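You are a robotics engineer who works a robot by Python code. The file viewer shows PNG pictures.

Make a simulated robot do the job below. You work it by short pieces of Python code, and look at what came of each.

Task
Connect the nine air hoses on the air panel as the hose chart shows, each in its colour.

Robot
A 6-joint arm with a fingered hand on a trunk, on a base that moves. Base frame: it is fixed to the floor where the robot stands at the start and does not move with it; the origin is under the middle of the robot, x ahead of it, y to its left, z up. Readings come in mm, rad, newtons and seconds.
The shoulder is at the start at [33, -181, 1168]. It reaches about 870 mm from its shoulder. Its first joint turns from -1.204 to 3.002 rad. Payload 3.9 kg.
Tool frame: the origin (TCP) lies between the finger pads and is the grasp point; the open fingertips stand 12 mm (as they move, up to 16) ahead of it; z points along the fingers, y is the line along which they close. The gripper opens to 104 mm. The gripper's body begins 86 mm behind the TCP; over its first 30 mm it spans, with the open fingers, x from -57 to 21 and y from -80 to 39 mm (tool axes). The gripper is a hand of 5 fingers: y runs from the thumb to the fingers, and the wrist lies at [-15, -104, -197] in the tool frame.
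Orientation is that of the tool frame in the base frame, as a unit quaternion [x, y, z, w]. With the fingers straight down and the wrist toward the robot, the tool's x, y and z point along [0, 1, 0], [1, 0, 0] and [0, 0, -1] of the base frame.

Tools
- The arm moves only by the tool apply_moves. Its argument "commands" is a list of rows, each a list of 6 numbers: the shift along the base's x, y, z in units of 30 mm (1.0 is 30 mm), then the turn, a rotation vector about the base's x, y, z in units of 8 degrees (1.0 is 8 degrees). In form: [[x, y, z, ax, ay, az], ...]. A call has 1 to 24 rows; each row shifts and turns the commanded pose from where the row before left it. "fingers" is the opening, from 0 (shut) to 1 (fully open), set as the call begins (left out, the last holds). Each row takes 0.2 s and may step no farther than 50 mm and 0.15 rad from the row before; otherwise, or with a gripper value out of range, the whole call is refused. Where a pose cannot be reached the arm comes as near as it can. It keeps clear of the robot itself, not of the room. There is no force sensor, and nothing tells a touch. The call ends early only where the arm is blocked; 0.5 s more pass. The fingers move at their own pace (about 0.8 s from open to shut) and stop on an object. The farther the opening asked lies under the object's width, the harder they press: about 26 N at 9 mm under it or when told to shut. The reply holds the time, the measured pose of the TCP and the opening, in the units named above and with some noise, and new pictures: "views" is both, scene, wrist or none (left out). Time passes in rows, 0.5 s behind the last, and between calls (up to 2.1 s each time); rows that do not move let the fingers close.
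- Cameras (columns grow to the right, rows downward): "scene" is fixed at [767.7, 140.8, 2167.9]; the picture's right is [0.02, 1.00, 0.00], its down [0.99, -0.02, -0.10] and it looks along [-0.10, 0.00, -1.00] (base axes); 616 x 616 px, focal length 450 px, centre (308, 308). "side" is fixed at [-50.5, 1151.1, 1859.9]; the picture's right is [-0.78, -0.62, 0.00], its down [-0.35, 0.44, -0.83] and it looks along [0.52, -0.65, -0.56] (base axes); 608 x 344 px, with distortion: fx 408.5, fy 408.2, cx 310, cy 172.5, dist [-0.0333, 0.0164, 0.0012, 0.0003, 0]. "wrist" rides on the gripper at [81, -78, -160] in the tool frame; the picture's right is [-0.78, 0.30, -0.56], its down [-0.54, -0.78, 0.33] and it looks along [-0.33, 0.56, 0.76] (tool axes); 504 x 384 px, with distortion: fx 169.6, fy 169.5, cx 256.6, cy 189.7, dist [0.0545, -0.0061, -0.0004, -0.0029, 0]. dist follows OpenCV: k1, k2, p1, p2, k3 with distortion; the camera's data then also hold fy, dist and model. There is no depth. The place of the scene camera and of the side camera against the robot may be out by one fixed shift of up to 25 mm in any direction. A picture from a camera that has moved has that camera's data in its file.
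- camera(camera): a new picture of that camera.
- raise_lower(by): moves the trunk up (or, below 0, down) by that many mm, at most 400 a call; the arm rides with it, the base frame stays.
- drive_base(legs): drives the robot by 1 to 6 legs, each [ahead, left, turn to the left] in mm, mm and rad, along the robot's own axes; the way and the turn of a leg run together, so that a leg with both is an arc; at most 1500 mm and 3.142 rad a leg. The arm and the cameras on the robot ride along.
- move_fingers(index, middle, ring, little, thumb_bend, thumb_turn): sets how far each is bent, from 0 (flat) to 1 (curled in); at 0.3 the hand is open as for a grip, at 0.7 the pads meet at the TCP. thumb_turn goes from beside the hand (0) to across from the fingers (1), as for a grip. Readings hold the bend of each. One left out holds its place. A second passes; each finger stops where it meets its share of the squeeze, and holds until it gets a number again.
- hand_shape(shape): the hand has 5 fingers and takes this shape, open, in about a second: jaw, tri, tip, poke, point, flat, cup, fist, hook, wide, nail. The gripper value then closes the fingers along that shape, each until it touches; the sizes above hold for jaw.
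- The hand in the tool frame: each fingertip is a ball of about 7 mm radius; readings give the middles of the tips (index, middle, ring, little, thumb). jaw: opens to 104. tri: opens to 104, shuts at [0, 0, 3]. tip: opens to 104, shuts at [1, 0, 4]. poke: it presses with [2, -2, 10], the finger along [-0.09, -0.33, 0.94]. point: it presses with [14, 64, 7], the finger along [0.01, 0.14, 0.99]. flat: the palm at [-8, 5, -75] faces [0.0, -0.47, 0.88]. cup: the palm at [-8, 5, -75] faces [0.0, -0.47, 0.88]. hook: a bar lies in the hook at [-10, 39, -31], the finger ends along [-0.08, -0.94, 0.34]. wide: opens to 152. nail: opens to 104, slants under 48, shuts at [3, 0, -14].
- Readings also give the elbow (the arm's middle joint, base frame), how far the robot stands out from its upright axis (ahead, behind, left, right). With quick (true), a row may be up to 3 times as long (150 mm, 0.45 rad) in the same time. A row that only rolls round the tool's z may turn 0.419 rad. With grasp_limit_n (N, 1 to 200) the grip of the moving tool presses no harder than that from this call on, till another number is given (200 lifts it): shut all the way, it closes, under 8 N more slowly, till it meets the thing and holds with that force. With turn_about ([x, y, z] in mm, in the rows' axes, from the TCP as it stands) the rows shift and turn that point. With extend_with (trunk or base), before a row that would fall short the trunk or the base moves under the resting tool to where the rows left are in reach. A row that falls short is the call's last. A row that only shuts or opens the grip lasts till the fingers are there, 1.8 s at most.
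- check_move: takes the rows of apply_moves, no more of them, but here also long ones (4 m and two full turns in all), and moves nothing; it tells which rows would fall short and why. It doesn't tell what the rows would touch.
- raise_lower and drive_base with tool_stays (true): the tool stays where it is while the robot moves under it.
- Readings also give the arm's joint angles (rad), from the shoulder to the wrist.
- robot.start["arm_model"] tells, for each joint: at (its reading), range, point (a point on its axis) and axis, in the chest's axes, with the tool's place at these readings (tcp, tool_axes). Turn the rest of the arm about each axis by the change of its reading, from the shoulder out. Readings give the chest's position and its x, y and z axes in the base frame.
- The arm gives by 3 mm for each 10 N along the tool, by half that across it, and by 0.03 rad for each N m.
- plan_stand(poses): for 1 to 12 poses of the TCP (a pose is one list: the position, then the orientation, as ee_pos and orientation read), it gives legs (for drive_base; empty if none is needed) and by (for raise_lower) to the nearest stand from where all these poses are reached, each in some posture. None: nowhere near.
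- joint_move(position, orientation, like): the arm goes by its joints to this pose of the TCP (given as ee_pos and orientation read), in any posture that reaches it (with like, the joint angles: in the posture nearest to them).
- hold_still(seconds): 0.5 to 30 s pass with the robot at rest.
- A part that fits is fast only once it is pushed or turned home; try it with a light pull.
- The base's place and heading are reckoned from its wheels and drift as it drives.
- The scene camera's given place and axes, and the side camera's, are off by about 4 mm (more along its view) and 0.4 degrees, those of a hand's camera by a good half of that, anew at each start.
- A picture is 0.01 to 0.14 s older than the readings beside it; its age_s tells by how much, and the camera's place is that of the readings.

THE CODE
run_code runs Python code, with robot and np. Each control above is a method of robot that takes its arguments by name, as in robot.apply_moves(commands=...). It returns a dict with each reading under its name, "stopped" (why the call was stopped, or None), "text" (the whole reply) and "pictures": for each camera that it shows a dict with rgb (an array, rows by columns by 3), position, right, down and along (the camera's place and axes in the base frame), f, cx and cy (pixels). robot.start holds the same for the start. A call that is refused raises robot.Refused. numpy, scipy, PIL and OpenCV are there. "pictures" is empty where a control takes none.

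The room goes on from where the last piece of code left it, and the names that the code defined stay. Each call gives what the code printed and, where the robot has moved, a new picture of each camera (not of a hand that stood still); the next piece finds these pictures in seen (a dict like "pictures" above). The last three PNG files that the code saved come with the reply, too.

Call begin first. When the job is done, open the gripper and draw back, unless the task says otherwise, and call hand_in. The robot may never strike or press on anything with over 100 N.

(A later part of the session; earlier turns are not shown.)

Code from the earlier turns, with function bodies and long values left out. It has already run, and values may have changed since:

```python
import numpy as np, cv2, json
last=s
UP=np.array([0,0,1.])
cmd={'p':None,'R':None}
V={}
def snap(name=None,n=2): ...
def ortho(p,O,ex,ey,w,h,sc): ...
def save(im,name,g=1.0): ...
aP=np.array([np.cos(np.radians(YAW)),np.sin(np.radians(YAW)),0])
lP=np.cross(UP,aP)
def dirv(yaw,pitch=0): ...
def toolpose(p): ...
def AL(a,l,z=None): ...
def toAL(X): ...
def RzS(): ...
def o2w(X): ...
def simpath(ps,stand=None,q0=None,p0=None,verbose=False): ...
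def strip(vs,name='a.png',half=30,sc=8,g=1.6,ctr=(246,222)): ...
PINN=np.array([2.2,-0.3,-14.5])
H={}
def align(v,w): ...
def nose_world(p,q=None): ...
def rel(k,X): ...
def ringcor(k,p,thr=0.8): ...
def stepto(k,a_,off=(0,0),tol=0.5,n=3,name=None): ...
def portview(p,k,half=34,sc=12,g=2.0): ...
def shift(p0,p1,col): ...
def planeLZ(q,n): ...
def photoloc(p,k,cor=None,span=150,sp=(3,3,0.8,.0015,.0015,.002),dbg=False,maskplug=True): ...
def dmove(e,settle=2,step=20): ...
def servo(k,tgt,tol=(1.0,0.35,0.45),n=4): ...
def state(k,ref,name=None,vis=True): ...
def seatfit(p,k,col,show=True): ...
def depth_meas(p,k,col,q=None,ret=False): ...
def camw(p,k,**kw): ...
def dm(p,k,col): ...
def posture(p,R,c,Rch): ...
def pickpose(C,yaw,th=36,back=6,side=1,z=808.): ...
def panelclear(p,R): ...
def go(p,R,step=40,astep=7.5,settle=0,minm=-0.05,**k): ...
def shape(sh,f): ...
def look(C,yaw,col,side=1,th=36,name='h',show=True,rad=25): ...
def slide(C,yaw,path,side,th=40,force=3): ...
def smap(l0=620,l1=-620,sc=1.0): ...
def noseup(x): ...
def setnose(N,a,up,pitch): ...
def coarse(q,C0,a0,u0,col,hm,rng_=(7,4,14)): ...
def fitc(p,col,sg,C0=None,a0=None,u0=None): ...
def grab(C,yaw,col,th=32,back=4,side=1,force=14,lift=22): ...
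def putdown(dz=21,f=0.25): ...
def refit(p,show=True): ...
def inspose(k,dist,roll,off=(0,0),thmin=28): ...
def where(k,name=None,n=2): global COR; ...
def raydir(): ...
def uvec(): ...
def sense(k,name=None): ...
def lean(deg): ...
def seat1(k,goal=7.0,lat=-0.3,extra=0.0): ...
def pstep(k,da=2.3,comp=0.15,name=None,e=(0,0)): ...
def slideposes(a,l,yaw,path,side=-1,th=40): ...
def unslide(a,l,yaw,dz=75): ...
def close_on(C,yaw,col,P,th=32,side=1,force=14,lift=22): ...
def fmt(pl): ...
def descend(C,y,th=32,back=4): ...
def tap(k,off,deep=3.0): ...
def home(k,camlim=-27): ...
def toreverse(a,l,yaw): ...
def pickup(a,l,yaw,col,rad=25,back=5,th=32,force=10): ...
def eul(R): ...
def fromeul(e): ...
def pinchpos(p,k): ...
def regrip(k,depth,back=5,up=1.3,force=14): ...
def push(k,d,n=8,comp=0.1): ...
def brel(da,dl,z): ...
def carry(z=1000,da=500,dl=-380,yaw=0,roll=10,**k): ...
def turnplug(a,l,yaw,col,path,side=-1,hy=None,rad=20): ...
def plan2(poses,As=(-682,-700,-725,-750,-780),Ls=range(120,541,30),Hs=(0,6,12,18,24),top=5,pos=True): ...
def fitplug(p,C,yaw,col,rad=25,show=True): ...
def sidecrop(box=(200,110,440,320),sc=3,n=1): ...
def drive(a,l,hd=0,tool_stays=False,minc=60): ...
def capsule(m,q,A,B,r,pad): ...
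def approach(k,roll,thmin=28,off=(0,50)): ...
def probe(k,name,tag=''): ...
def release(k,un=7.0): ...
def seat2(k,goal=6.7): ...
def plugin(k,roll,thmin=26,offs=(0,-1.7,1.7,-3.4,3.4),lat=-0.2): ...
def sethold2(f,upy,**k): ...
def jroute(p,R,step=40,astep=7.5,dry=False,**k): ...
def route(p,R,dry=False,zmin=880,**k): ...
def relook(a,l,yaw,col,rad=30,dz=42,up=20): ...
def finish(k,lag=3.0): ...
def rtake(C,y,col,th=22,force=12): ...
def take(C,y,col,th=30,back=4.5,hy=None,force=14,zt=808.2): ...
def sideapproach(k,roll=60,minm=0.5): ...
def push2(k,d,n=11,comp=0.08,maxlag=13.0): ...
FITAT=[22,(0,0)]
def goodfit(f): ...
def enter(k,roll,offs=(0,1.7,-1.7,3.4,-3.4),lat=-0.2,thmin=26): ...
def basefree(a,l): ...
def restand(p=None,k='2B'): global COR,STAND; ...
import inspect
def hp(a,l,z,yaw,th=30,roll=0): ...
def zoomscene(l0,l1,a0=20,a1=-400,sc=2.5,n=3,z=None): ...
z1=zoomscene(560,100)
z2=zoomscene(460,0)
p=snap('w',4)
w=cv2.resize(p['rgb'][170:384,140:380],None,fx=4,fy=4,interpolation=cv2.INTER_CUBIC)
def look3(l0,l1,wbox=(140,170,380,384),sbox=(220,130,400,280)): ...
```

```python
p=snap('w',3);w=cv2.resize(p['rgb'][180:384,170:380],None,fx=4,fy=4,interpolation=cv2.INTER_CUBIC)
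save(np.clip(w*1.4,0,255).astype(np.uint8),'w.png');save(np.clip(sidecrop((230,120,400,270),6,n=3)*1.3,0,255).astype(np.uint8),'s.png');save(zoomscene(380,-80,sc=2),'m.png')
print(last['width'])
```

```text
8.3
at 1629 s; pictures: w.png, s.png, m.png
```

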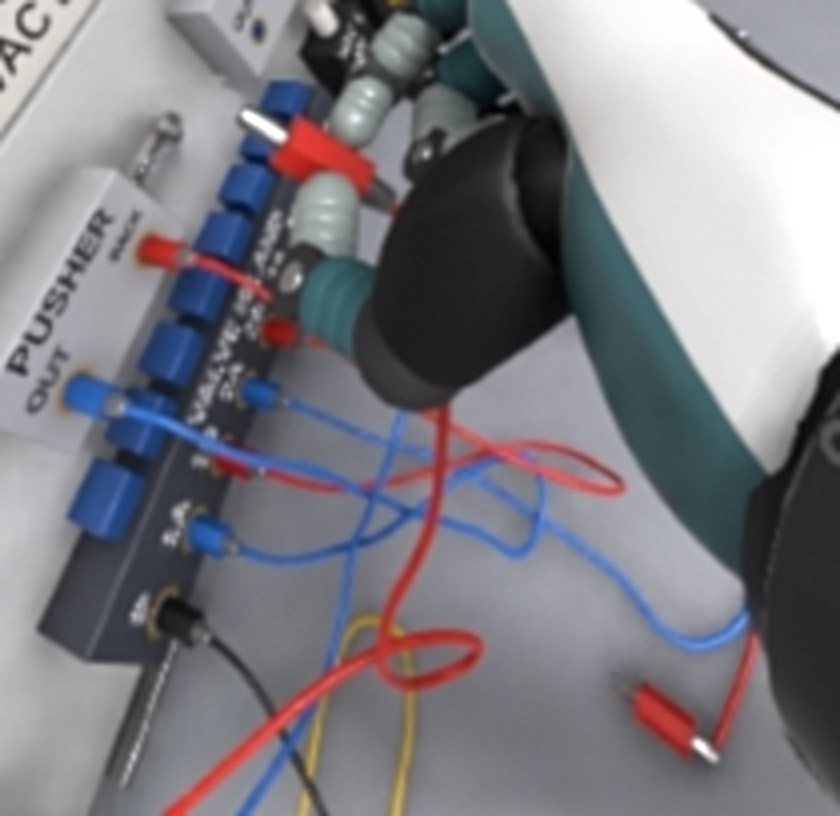

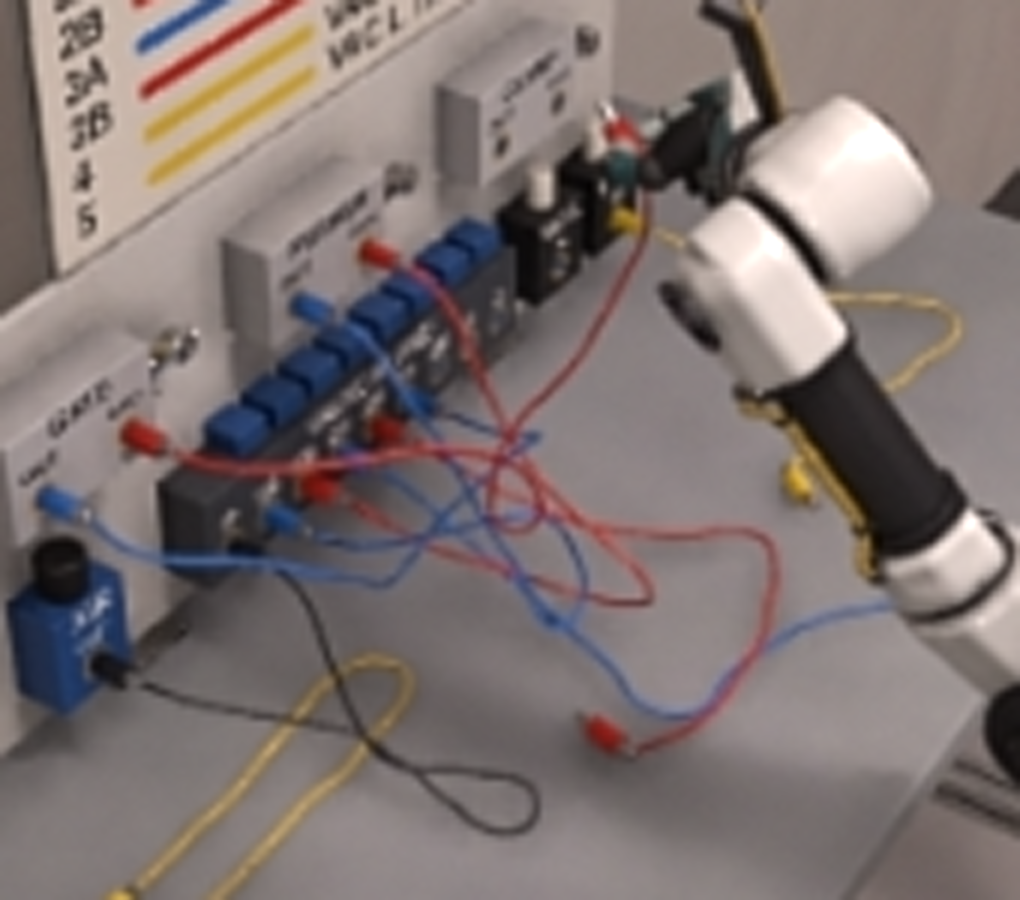

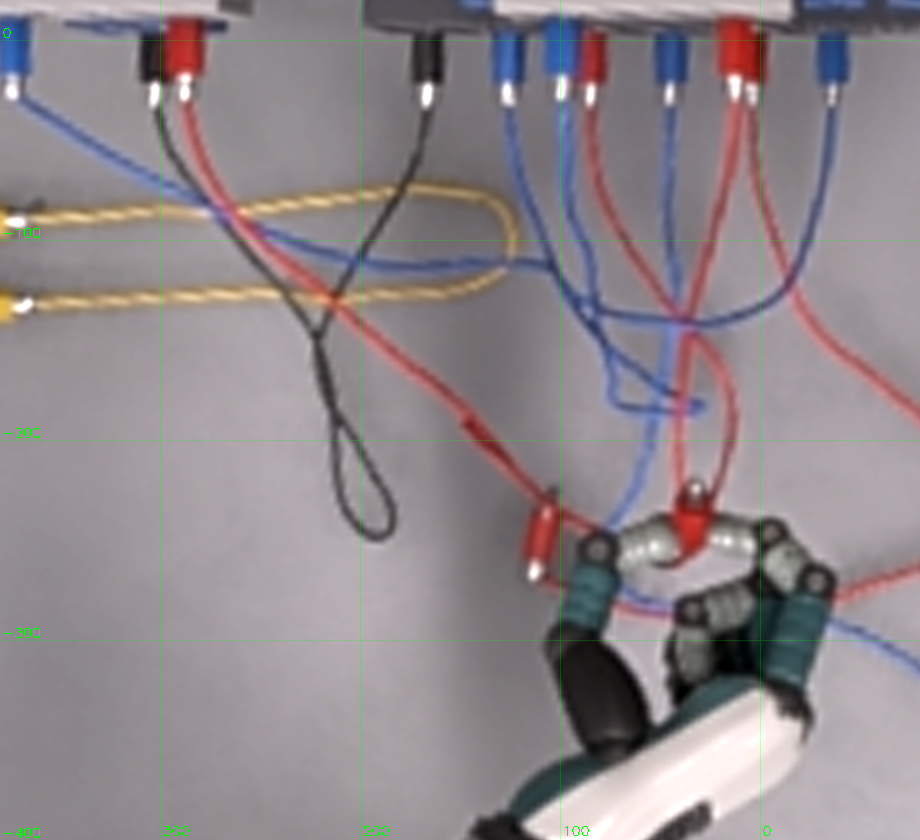

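```python
f,upy=refit(snap('j0',3));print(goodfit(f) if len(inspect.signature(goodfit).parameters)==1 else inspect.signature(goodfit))
for ps in [(-140,0,1120,5,55),(-120,-40,1080,5,50),(-110,-80,1030,5,45),(-100,-90,980,5,40,20)]:
    try: print(ps,route(*hp(*ps),dry=True)[0],panelclear(o2w(hp(*ps)[0]),hp(*ps)[1]))
    except Exception as e: print(ps,'x',str(e)[:60])
```

```text
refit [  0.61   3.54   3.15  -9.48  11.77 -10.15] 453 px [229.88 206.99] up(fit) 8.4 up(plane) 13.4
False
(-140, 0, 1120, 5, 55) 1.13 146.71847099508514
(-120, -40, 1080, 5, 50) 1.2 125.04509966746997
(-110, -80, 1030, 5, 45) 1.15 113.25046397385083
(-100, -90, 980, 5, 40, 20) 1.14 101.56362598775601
at 1629 s; pictures: a.png
```

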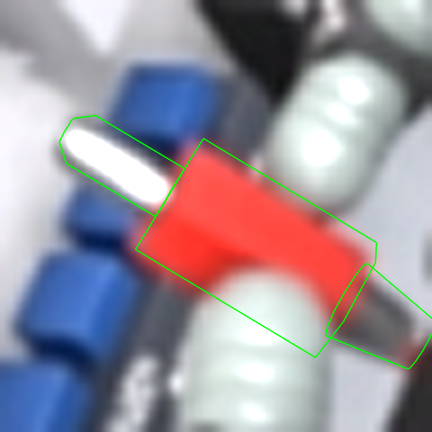

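```python
route(*hp(-130,5,1100,0,55),step=15,astep=4)
route(*hp(-110,-30,1060,-5,50),step=15,astep=4,settle=2)
def look3(l0,l1,wbox=(170,180,380,384),sbox=(230,120,400,270)):
    p=snap('w',3);w=cv2.resize(p['rgb'][wbox[1]:wbox[3],wbox[0]:wbox[2]],None,fx=3,fy=3,interpolation=cv2.INTER_CUBIC)
    a=np.clip(w*1.4,0,255).astype(np.uint8);b=np.clip(sidecrop(sbox,4,n=3)*1.3,0,255).astype(np.uint8);c=zoomscene(l0,l1,a1=-330,sc=1.6)
    h=max(x.shape[0] for x in (a,b,c));im=np.hstack([np.pad(x,((0,h-x.shape[0]),(0,0),(0,0))) for x in (a,b,c)])
    s=min(1,1500/im.shape[1]);save(cv2.resize(im,None,fx=s,fy=s,interpolation=cv2.INTER_AREA),'m.png')
look3(330,-130);print(last['width'])
```

```text
8.0
at 1633 s; pictures: scene, wrist, side, m.png
```

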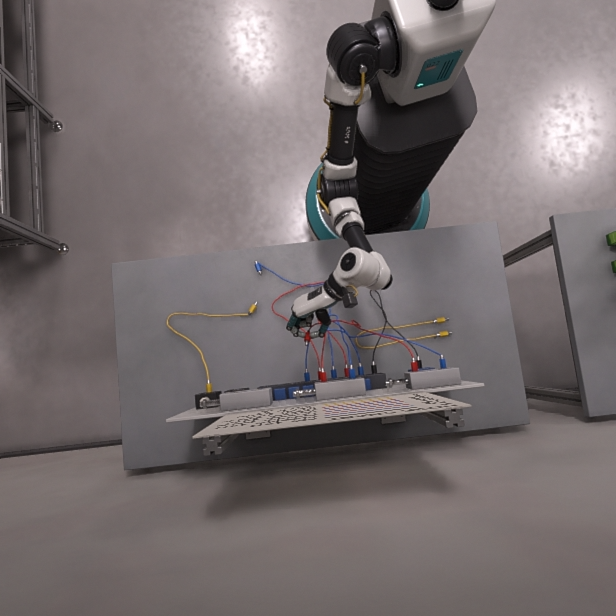

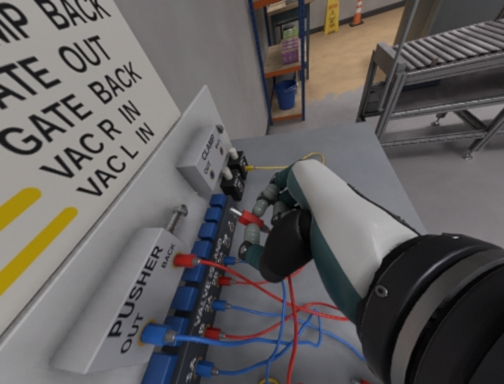

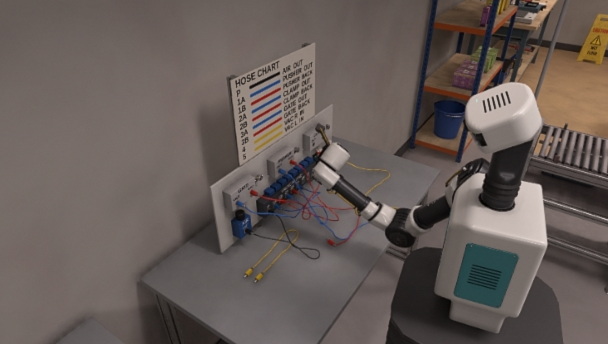

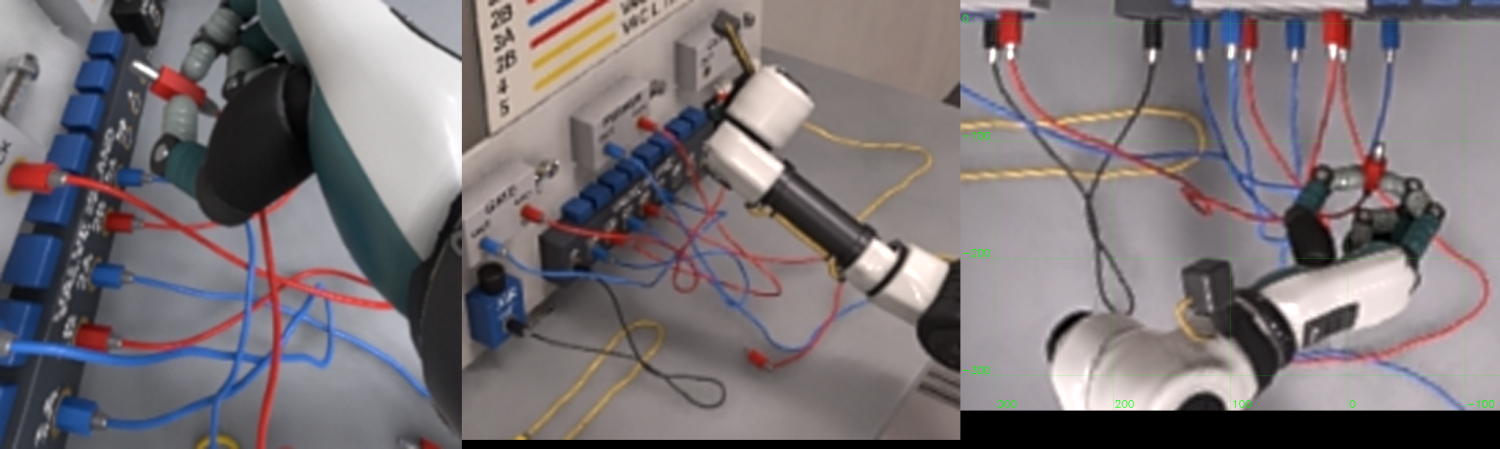

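```python
f,upy=refit(snap('j0',3))
Hs=dict(H)
W=lambda pr:(o2w(pr[0]),pr[1])
poses=[W(hp(-110,-30,1060,-5,50)),W(hp(-100,-80,1000,0,42,15)),W(inspose('3B',60,30,off=(-15,50))),W(inspose('3B',40,30)),W(inspose('3B',-7,30))]
for r in plan2(poses,As=(-690,-705,-725),Ls=range(170,351,30),Hs=(0,5,10)): print(np.round(r[:5],2))
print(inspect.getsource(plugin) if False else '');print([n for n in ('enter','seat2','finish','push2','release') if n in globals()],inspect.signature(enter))
```

```text
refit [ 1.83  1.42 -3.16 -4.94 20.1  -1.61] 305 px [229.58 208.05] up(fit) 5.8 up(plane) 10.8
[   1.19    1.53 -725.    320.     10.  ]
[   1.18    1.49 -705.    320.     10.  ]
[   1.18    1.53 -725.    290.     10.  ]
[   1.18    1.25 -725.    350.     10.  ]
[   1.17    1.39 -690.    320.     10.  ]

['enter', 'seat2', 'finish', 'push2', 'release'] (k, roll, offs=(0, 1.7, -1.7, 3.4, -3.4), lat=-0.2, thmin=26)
at 1633 s; pictures: a.png
```

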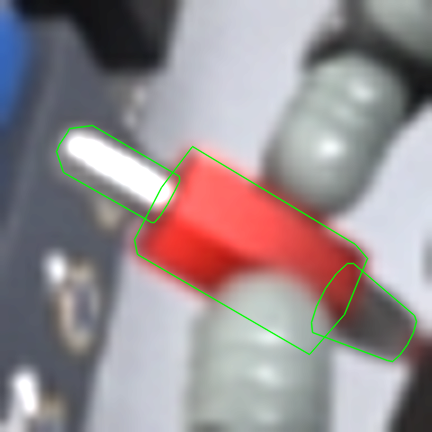

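```python
restand()
route(*hp(-100,-80,1000,0,42,15),step=15,astep=4,settle=1)
f,upy=refit(snap('j0',3),show=False);print(last['width'])
route(*hp(-90,-92,935,0,33,28),step=12,astep=4,settle=2)
f,upy=refit(snap('j0',3));print(last['width']);look3(330,-130)
```

```text
stand [-1.2271 10.3352  0.0144] px 7059 rms 1.14 
  refit [ 1.1  -0.01 -7.35 -7.37 10.41 -1.67] 216 px [230.45 209.56] up(fit) -2.7 up(plane) 8.1
7.7
  refit [ 1.63  1.17 -3.98 -2.3  19.93 -1.7 ] 159 px [229.38 209.17] up(fit) 4.9 up(plane) 8.2
7.6
at 1638 s; pictures: scene, wrist, side, a.png, m.png
```

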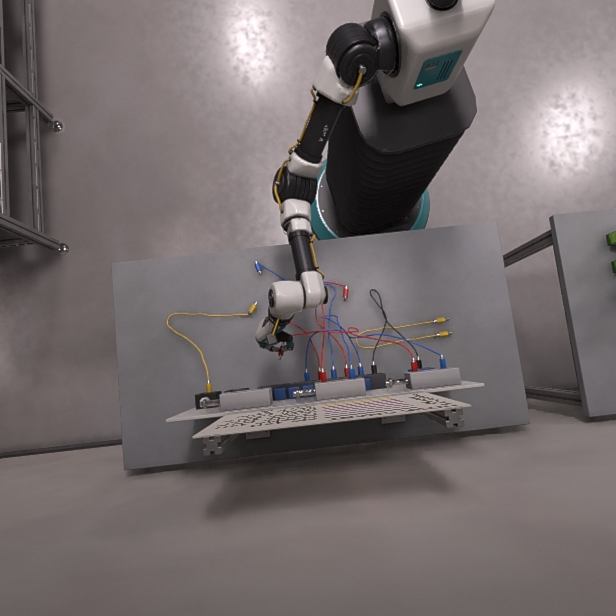

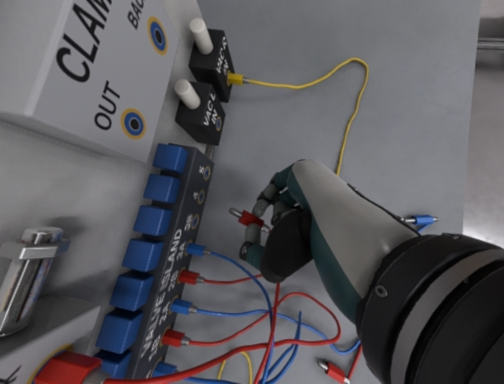

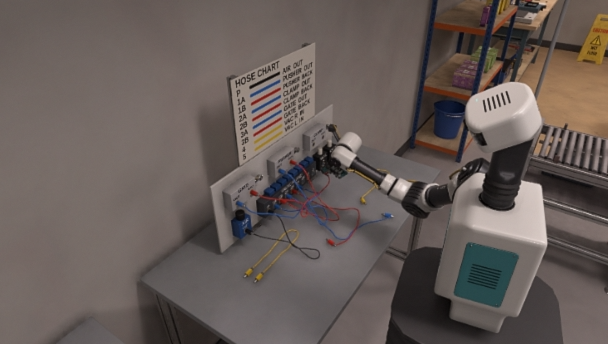

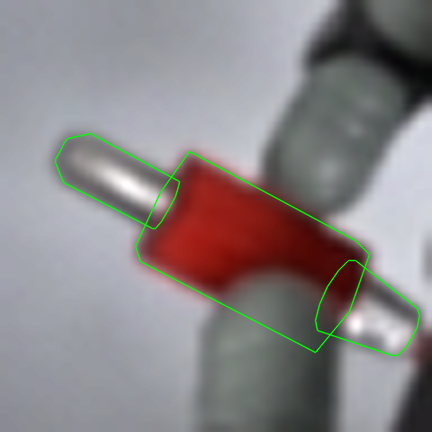

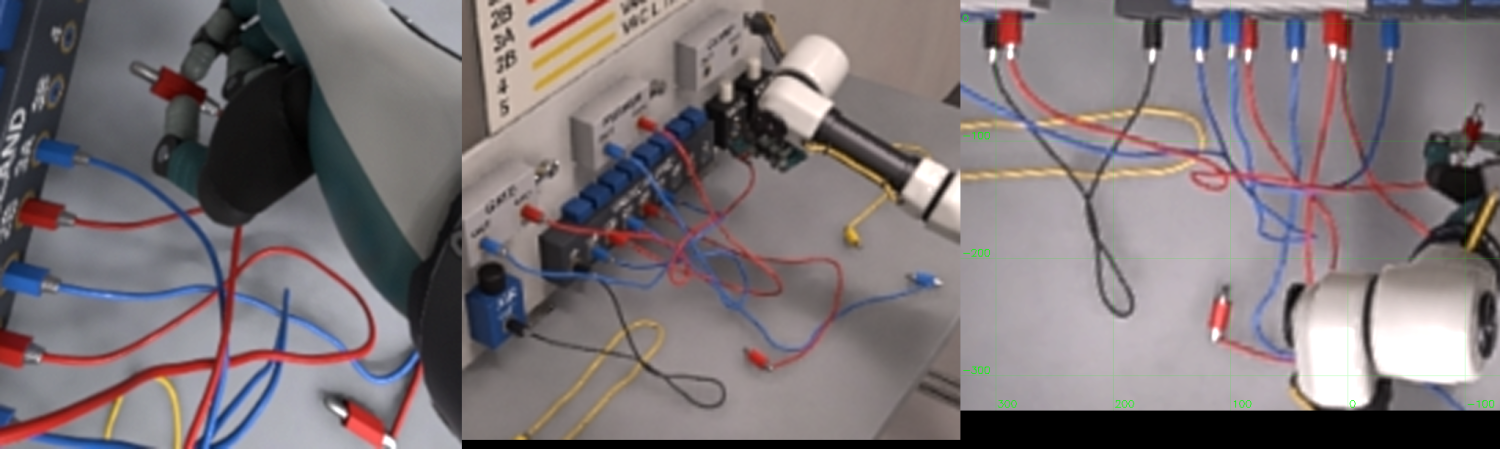

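```python
sethold2(f,upy)
go(*inspose('3B',55,30,off=(-12,15),thmin=28),step=12,astep=4,settle=2)
p=snap('j0',4);f,upy=refit(p);print(H['mis'],last['width'])
q=photoloc(p,'3B',maskplug=False)[0];q=dict(q);q['rgb']=p['rgb']
im=ortho(q,AL(0,20,940),-lP,-UP,260,150,4);im=np.clip(im*1.8,0,255).astype(np.uint8)
for z in range(800,941,20): cv2.putText(im,str(z),(2,int((940-z)*4)),0,0.5,(0,255,0),1);cv2.line(im,(35,(940-z)*4),(1040,(940-z)*4),(0,160,0),1)
save(im,'o.png')
```

```text
up 7.0 pitch 19.2
  refit [  0.09   1.11  -5.41 -14.4   -2.13  -1.24] 231 px [232.22 209.85] up(fit) -6.4 up(plane) 8.7
17.164078729771234 7.6
at 1640 s; pictures: scene, wrist, side, a.png, o.png
```

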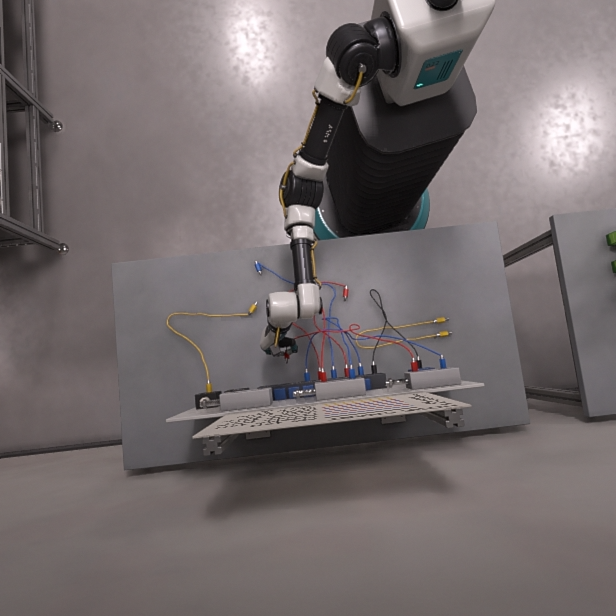

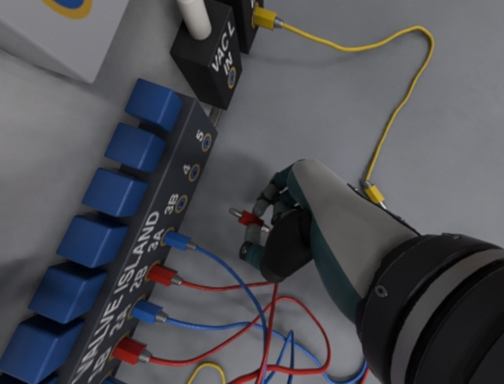

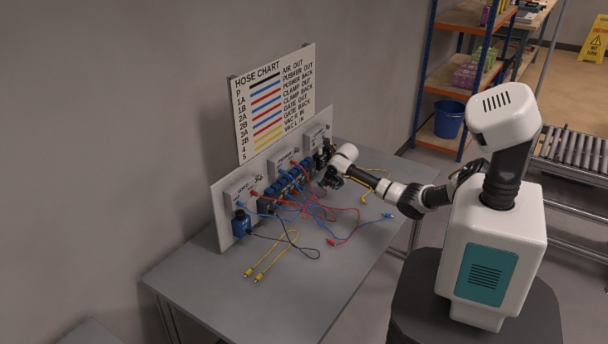

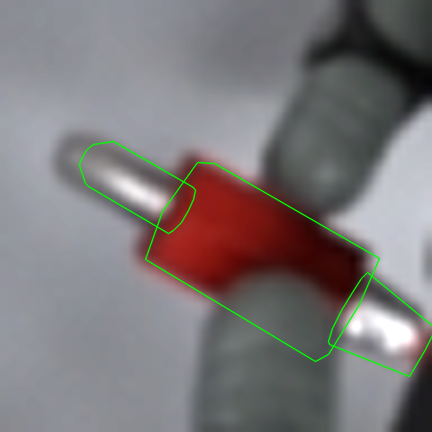

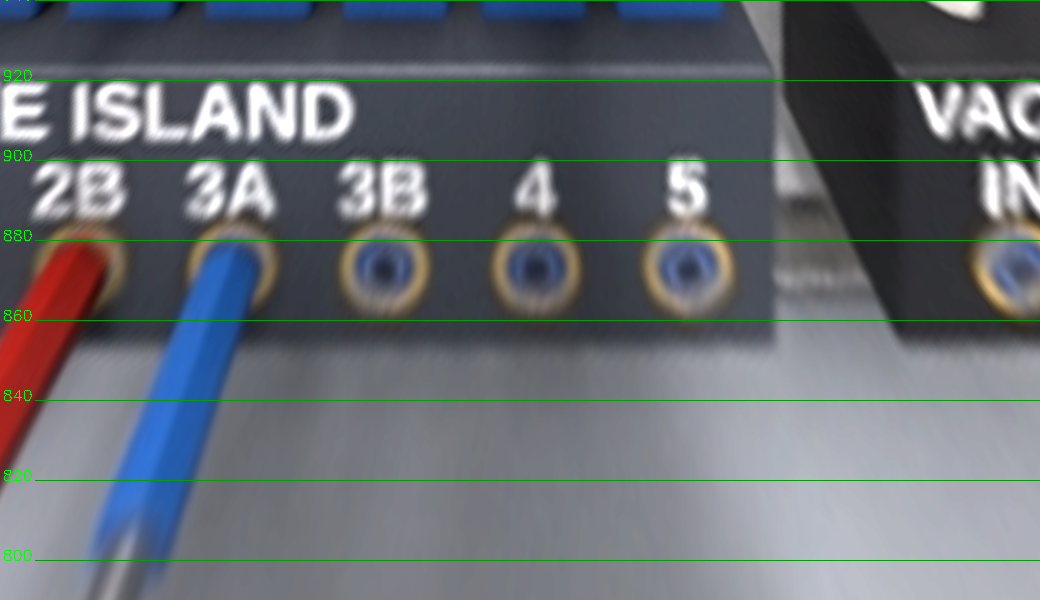

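```python
roll=20
go(*inspose('4',45,roll,off=(0,-10),thmin=30),step=10,astep=4)
go(*inspose('4',20,roll,off=(0,-29),thmin=30),step=10,astep=4,settle=2)
p=snap('l0',3);print(pinchpos(p,'4').round(1),H['mis'],panelclear(o2w(cmd['p']),cmd['R']))
ft=np.array(last['fingertips']);t,Rm=toolpose(p);print([(t+Rm@x).round(0) for x in ft])
print(toAL(o2w(t+Rm@H['N'])).round(1))
```

```text
[-52.4  -2.8 -32.9] 19.164078729771234 37.92195306192663
[array([788.,  39., 836.]), array([754.,  36., 871.]), array([736.,  36., 869.]), array([723.,  36., 868.]), array([783.,  61., 845.])]
[ -20.2 -114.2  843.5]
at 1643 s; pictures: scene, wrist, side
```

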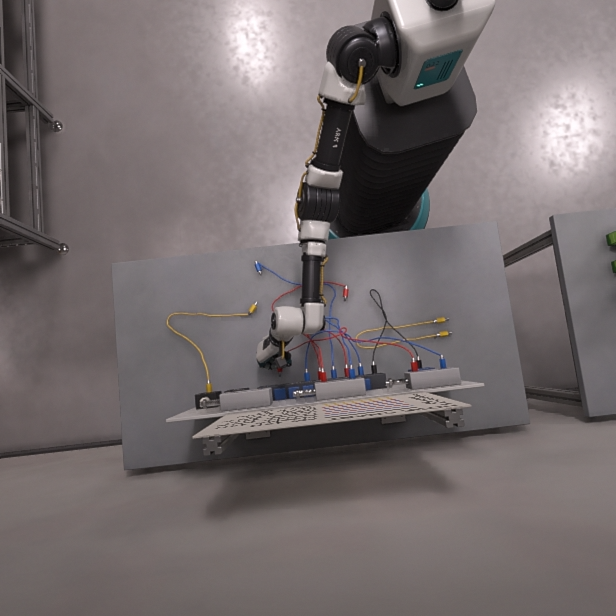

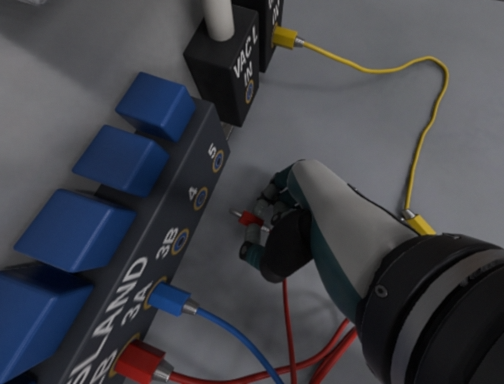

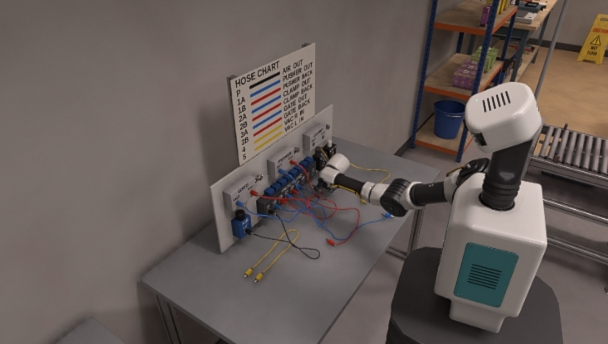

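```python
restand(k='4')
go(*inspose('4',8,roll,off=(0,-29),thmin=30),step=8,settle=2)
p=snap('l0',3);x=pinchpos(p,'4');print(x.round(1),panelclear(o2w(cmd['p']),cmd['R']))
t,Rm=toolpose(p);dN=Rm@(H['N']-PINN);dNw=RzS()@dN;print('nose rel pinch',round(dNw@aP,1),round(dNw@lP,1),round(dNw[2],1))
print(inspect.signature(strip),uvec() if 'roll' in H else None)
```

```text
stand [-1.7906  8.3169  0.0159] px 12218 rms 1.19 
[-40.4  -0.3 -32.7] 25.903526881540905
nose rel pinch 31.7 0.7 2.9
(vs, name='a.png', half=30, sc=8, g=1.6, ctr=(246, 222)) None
at 1645 s; pictures: scene, wrist, side
```

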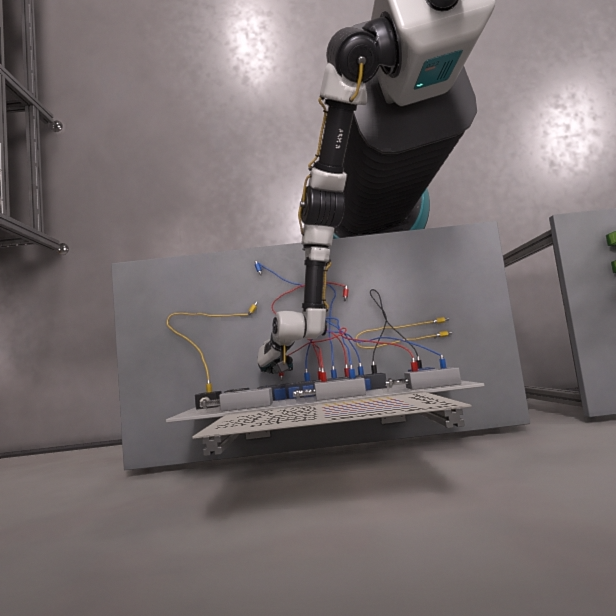

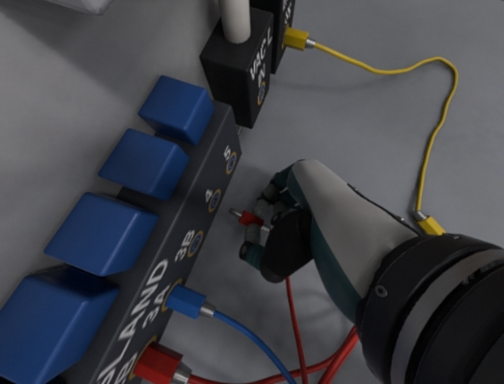

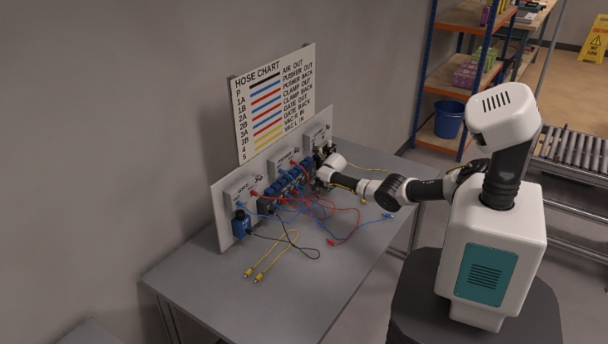

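```python
ims=[]
qs=[]
for nm in ('j0','l0'):
    p=V[nm];q=dict(photoloc(p,'4',maskplug=False)[0]);q['rgb']=p['rgb'];qs.append(q);print(toAL(q['position']).round(1))
for a in (0,2,4):
    row=[]
    for q in qs:
        im=ortho(q,AL(a,-120,930),-lP,-UP,70,110,3);im=np.clip(im*2.2,0,255).astype(np.uint8)
        for z in range(830,931,10): cv2.putText(im,str(z),(2,int((930-z)*3)),0,0.35,(0,255,0),1);cv2.line(im,(30,(930-z)*3),(45,(930-z)*3),(0,200,0),1)
        row.append(im)
    ims.append(np.hstack(row))
save(np.hstack(ims),'o.png')
```

```text
[ -89.5 -106.3 1063.5]
[ -47.6  -98.7 1019.4]
at 1645 s; pictures: o.png
```

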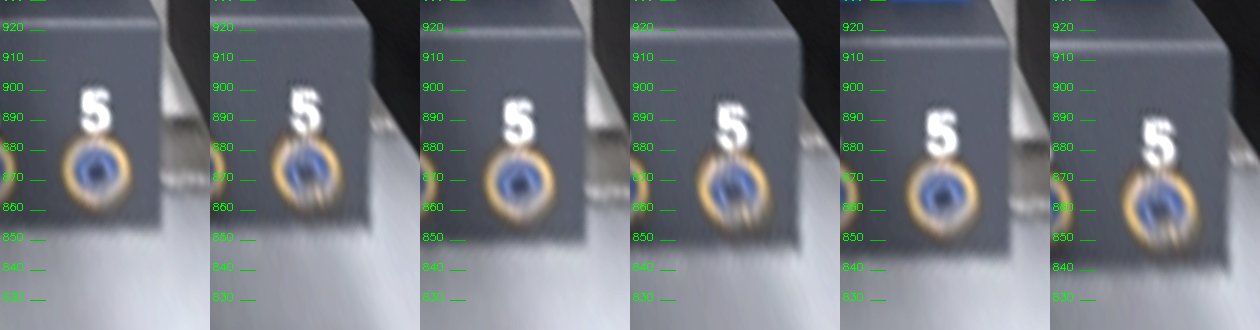

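```python
dmove((14.5,0,0),step=5,settle=1);snap('v0')
u=np.array([-np.sin(np.radians(20)),np.cos(np.radians(20))])
names=['v0']
for i,s in enumerate((6,2.5,2.5,2.5)):
    dmove((0,*(u*s)),settle=1);p=snap('v%d'%(i+1));names.append('v%d'%(i+1));print(pinchpos(p,'4').round(1),last['width'])
strip(names,ctr=(248,218),half=26,sc=5,g=2.2)
```

```text
[-28.5  -2.3 -26.8] 7.4
[-28.3  -3.2 -25.6] 7.5
[-27.6  -4.5 -22.4] 7.5
[-28.1  -5.3 -20.1] 7.6
at 1650 s; pictures: scene, wrist, side, a.png
```

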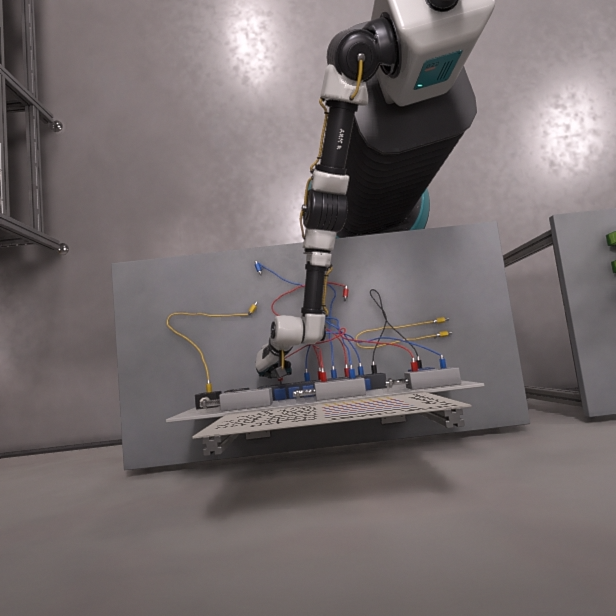

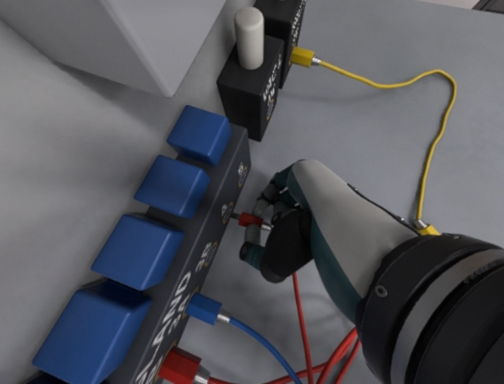

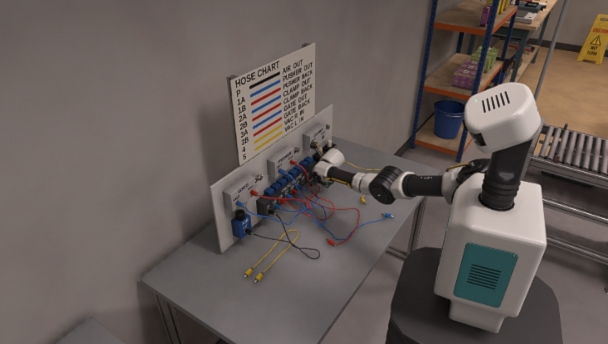

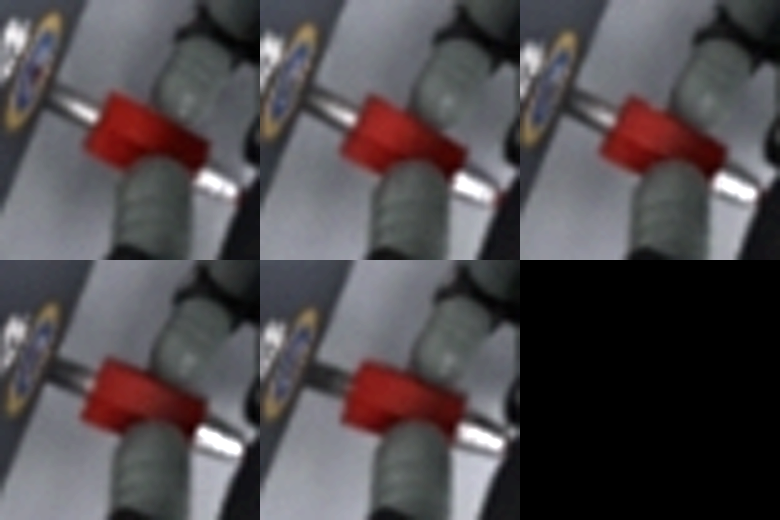

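```python
dmove((0,*(u*-2)),settle=0);dmove((-30,0,0),step=8,settle=1)
go(*inspose('4',40,25,off=(5,10),thmin=30),step=10,astep=4,settle=2)
f,upy=refit(snap('j0',4));sethold2(f,upy);print(last['width'])
```

```text
refit [  1.29   1.09  -4.21  -1.43   6.87 -10.02] 115 px [228.57 211.63] up(fit) -1.1 up(plane) 1.8
   up 0.8 pitch 5.2
7.5
at 1654 s; pictures: scene, wrist, side, a.png
```

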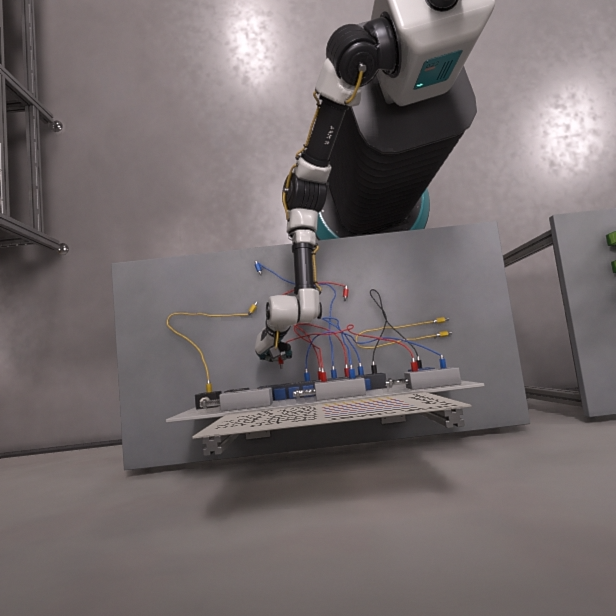

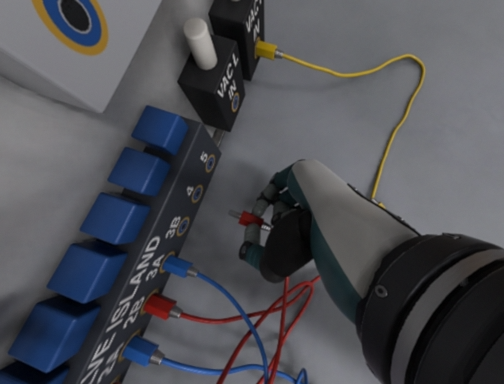

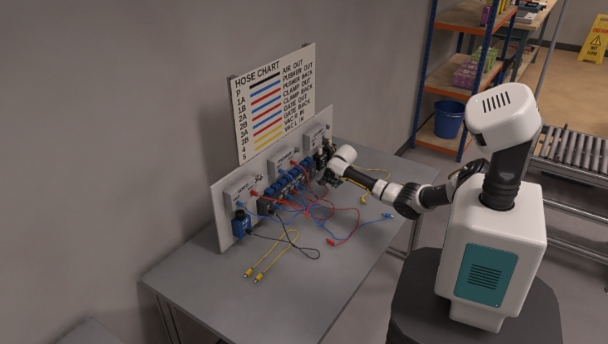

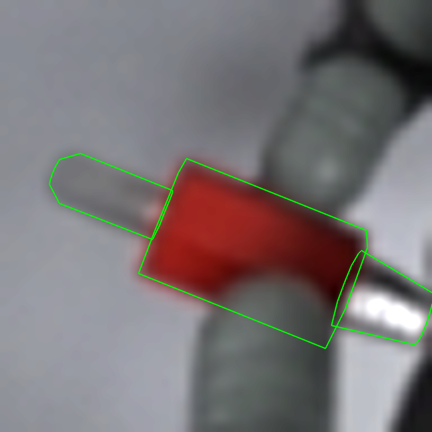

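```python
go(*inspose('3B',45,30,off=(-8,8),thmin=28),step=12,astep=4,settle=1)
print(simpath([inspose('3B',20,30),inspose('3B',-13,30)])[0],FITAT)
restand(k='3B')
ok=plugin('3B',30,thmin=28);print(ok)
```

```text
[1.52, 0.2] [22, (0, 0)]
stand [0.3364 7.5226 0.0137] px 8616 rms 0.98 
  refit [ 1.49  0.68 -4.14 -2.84  8.97 -6.27] 140 px [228.87 210.38] up(fit) -0.1 up(plane) 5.0
   up 2.9 pitch 9.9
tap 0 from [-2.6 -0.   0.2] to [ 1.6 -0.2  0.1] shift [1.4 0.8] dep -0.0 dm 0.21 w 7.4
  refit [ 0.72  1.28 -4.82 -3.73 16.06 -3.49] 114 px [230.01 209.94] up(fit) 2.4 up(plane) 6.9
   up 5.1 pitch 14.8
tap -1.7 from [-2.8  0.1 -2.1] to [ 2.1 -0.7 -2.6] shift [0.4 1. ] dep 1.3 dm 2.09 w 6.8
   cmd 3.0 dm 2.12 dep 1.3 nose [ 2.1 -0.6 -2.6] pinch [-29.   -2.8  -3.3] shift [0.4 1. ] w 6.8 cam -33
  lev cmd 4.3 dm 0.9 dep 0.6 nose [ 4.  -0.3 -0.3] pinch [-27.6  -3.3  -0.7] shift [2.6 2.2] w 7.0 cam -31
  lev cmd 5.6 dm 2.74 dep 2.2 nose [ 4.5 -0.8 -0.2] pinch [-26.5  -3.   -0.9] shift [1.6 2. ] w 7.1 cam -30
  lev cmd 6.9 dm 3.61 dep 3.2 nose [ 5.5 -1.8  0.6] pinch [-25.6  -3.9  -0.1] shift [1.6 1.8] w 7.1 cam -29
  lev cmd 8.2 dm 4.19 dep 3.7 nose [ 6.  -2.3  0.9] pinch [-25.1  -4.5   0.3] shift [1.6 1.8] w 7.1 cam -28
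  push cmd 10.2 dm 5.5 dep 5.3 nose [ 7.8 -3.4  2.8] pinch [-23.1  -5.6   2.1] shift [1.8 2. ] w 7.0 cam -27
  push cmd 11.5 dm 6.99 dep 7.1 nose [ 9.4 -3.3  2.9] pinch [-21.7  -5.6   2.4] shift [1.6 2. ] w 7.0 cam -25
open [-21.6  -5.9   3.3] dm 6.69
regrip [-39.1  -0.3  -0. ] [-39.7  -0.6  -0.1] w 5.1 dm 6.67
  cmd 9.5 dm 6.96 pinch [-39.   -1.4  -1.2] w 5.1 4.3 1.4
  cmd 12.0 dm 8.46 pinch [-37.2  -1.2  -1.1] w 5.4 3.4 1.6
  cmd 14.5 dm 9.15 pinch [-36.3  -1.2  -1.2] w 5.6 3.7 1.6
  cmd 17.0 dm 13.22 pinch [-32.4  -0.8  -0.5] w 5.4 3.7 2.0
  cmd 18.8 dm 13.95 pinch [-31.7  -1.1  -0.7] w 5.4 3.7 2.0
  cmd 20.6 dm 14.05 pinch [-31.4  -1.3  -0.6] w 5.7 3.7 2.0
  cmd 22.4 dm 14.08 pinch [-31.2  -1.7  -0.2] w 5.8 3.7 2.0
released dm 13.67 13.31
True
at 1688 s; pictures: scene, wrist, side, a.png
```

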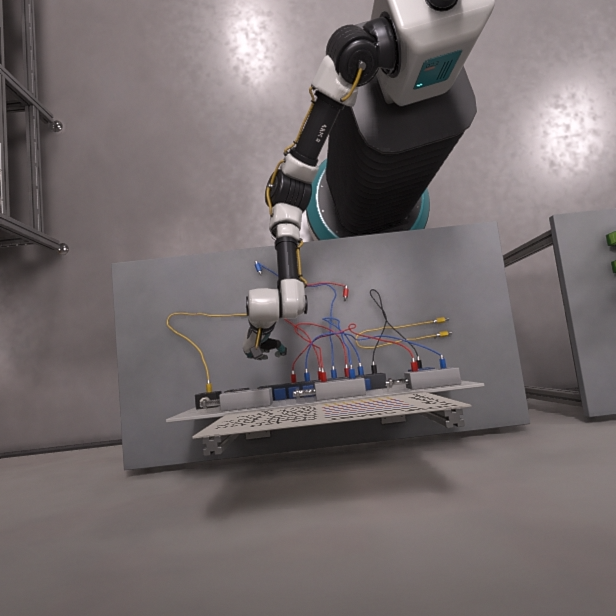

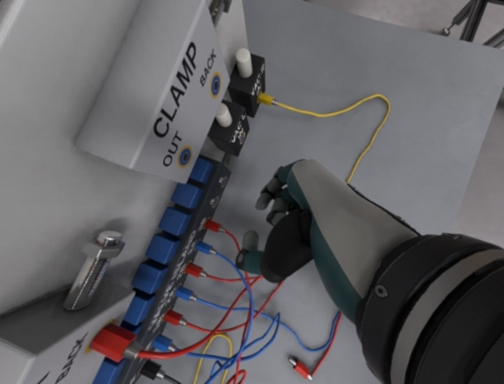

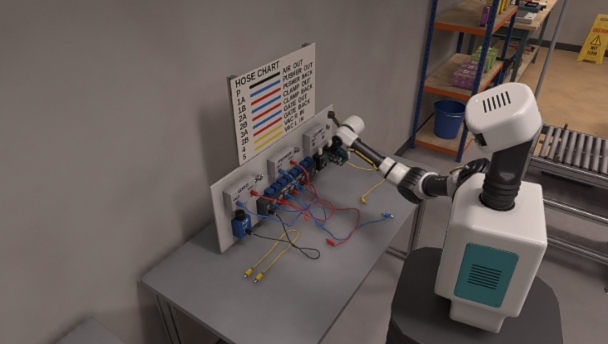

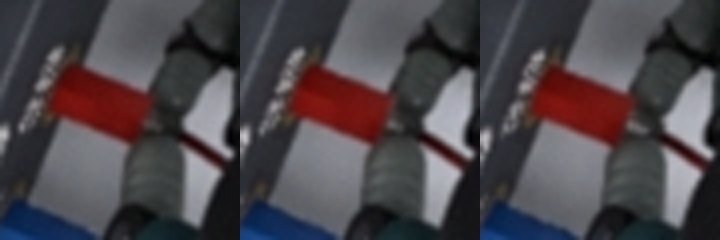

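```python
route(*hp(-130,-130,1060,10,35,0),step=25)
save(zoomscene(250,-500,a1=-440,sc=1.8),'m.png')
```

```text
at 1691 s; pictures: scene, wrist, side, m.png
```

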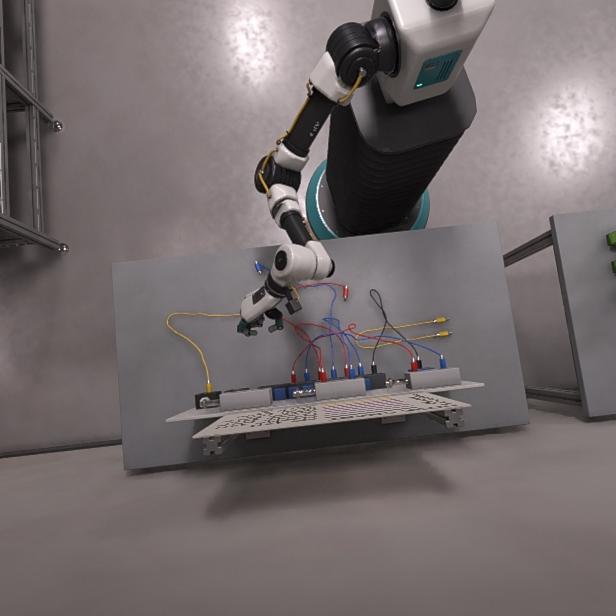

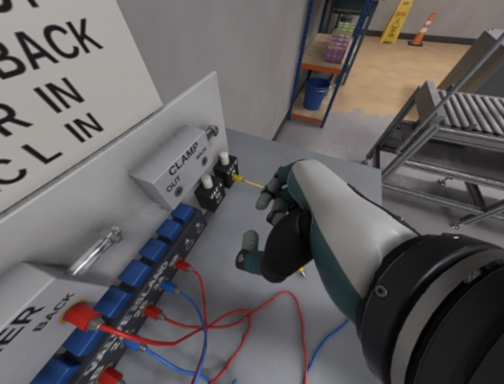

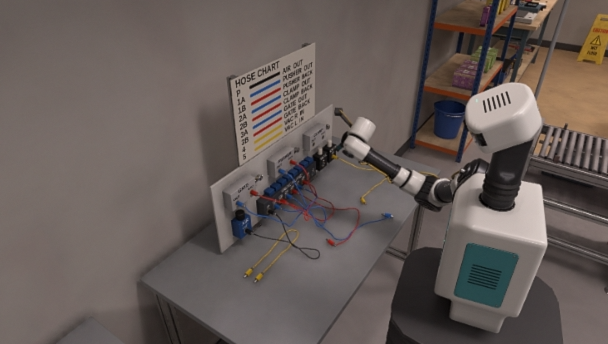

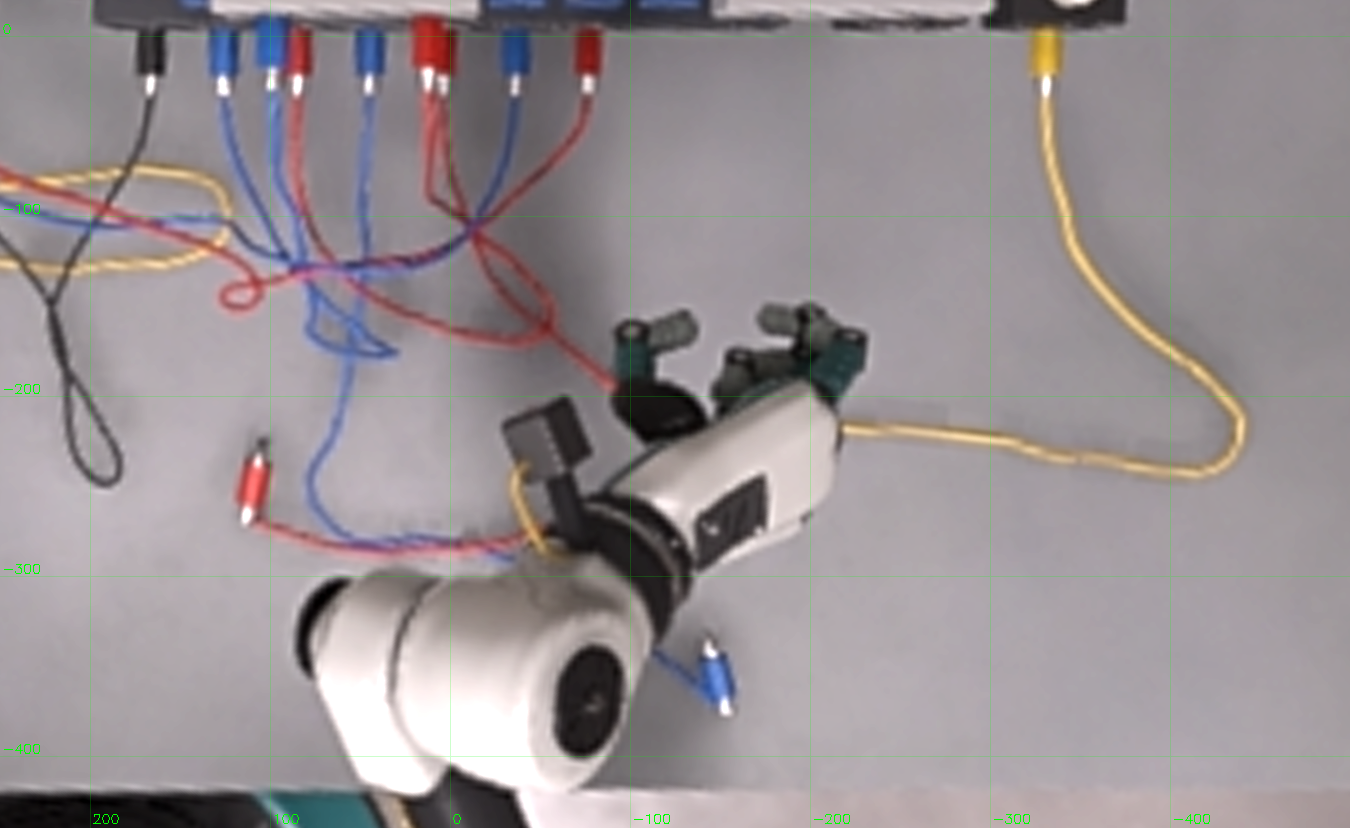

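```python
def pkp(a,l,yaw,th=30):
    P,R=pickpose(AL(a,l,808),yaw,th,4.5);return [(P,R),(P+UP*50-dirv(yaw)*35,R)]
for yaw in (148,135,120,100):
    print(yaw,[tuple(np.round(r[:5],2)) for r in plan2(pkp(-232,-177,yaw),Ls=range(-90,400,40),top=2)])
for side in (-1,1):
  for path in ([(-222,-170,120)],[(-215,-168,95)]):
    print(side,path,[tuple(np.round(r[:5],2)) for r in plan2(slideposes(-232,-177,148,path,side),Ls=range(-90,400,40),top=2,pos=False)])
```

```text
148 [(np.float64(0.99), np.float64(1.28), np.float64(-682.0), np.float64(30.0), np.float64(12.0)), (np.float64(0.99), np.float64(1.2), np.float64(-700.0), np.float64(70.0), np.float64(18.0))]
135 [(np.float64(1.07), np.float64(1.19), np.float64(-700.0), np.float64(150.0), np.float64(12.0)), (np.float64(1.05), np.float64(1.3), np.float64(-700.0), np.float64(110.0), np.float64(12.0))]
120 [(np.float64(1.11), np.float64(1.23), np.float64(-700.0), np.float64(230.0), np.float64(6.0)), (np.float64(1.1), np.float64(1.21), np.float64(-750.0), np.float64(190.0), np.float64(12.0))]
100 [(np.float64(1.14), np.float64(1.26), np.float64(-750.0), np.float64(270.0), np.float64(6.0)), (np.float64(1.12), np.float64(1.23), np.float64(-700.0), np.float64(310.0), np.float64(0.0))]
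-1 [(-222, -170, 120)] [(np.float64(-0.7), np.float64(-0.57), np.float64(-682.0), np.float64(150.0), np.float64(12.0)), (np.float64(-1.17), np.float64(-1.01), np.float64(-700.0), np.float64(150.0), np.float64(18.0))]
-1 [(-215, -168, 95)] [(np.float64(-0.7), np.float64(-0.57), np.float64(-682.0), np.float64(150.0), np.float64(12.0)), (np.float64(-1.17), np.float64(-1.01), np.float64(-700.0), np.float64(150.0), np.float64(18.0))]
1 [(-222, -170, 120)] [(np.float64(0.97), np.float64(1.33), np.float64(-682.0), np.float64(-10.0), np.float64(12.0)), (np.float64(0.97), np.float64(1.23), np.float64(-700.0), np.float64(30.0), np.float64(18.0))]
1 [(-215, -168, 95)] [(np.float64(0.97), np.float64(1.33), np.float64(-682.0), np.float64(-10.0), np.float64(12.0)), (np.float64(0.97), np.float64(1.27), np.float64(-700.0), np.float64(30.0), np.float64(18.0))]
at 1691 s; pictures: none, as the robot has not moved
```

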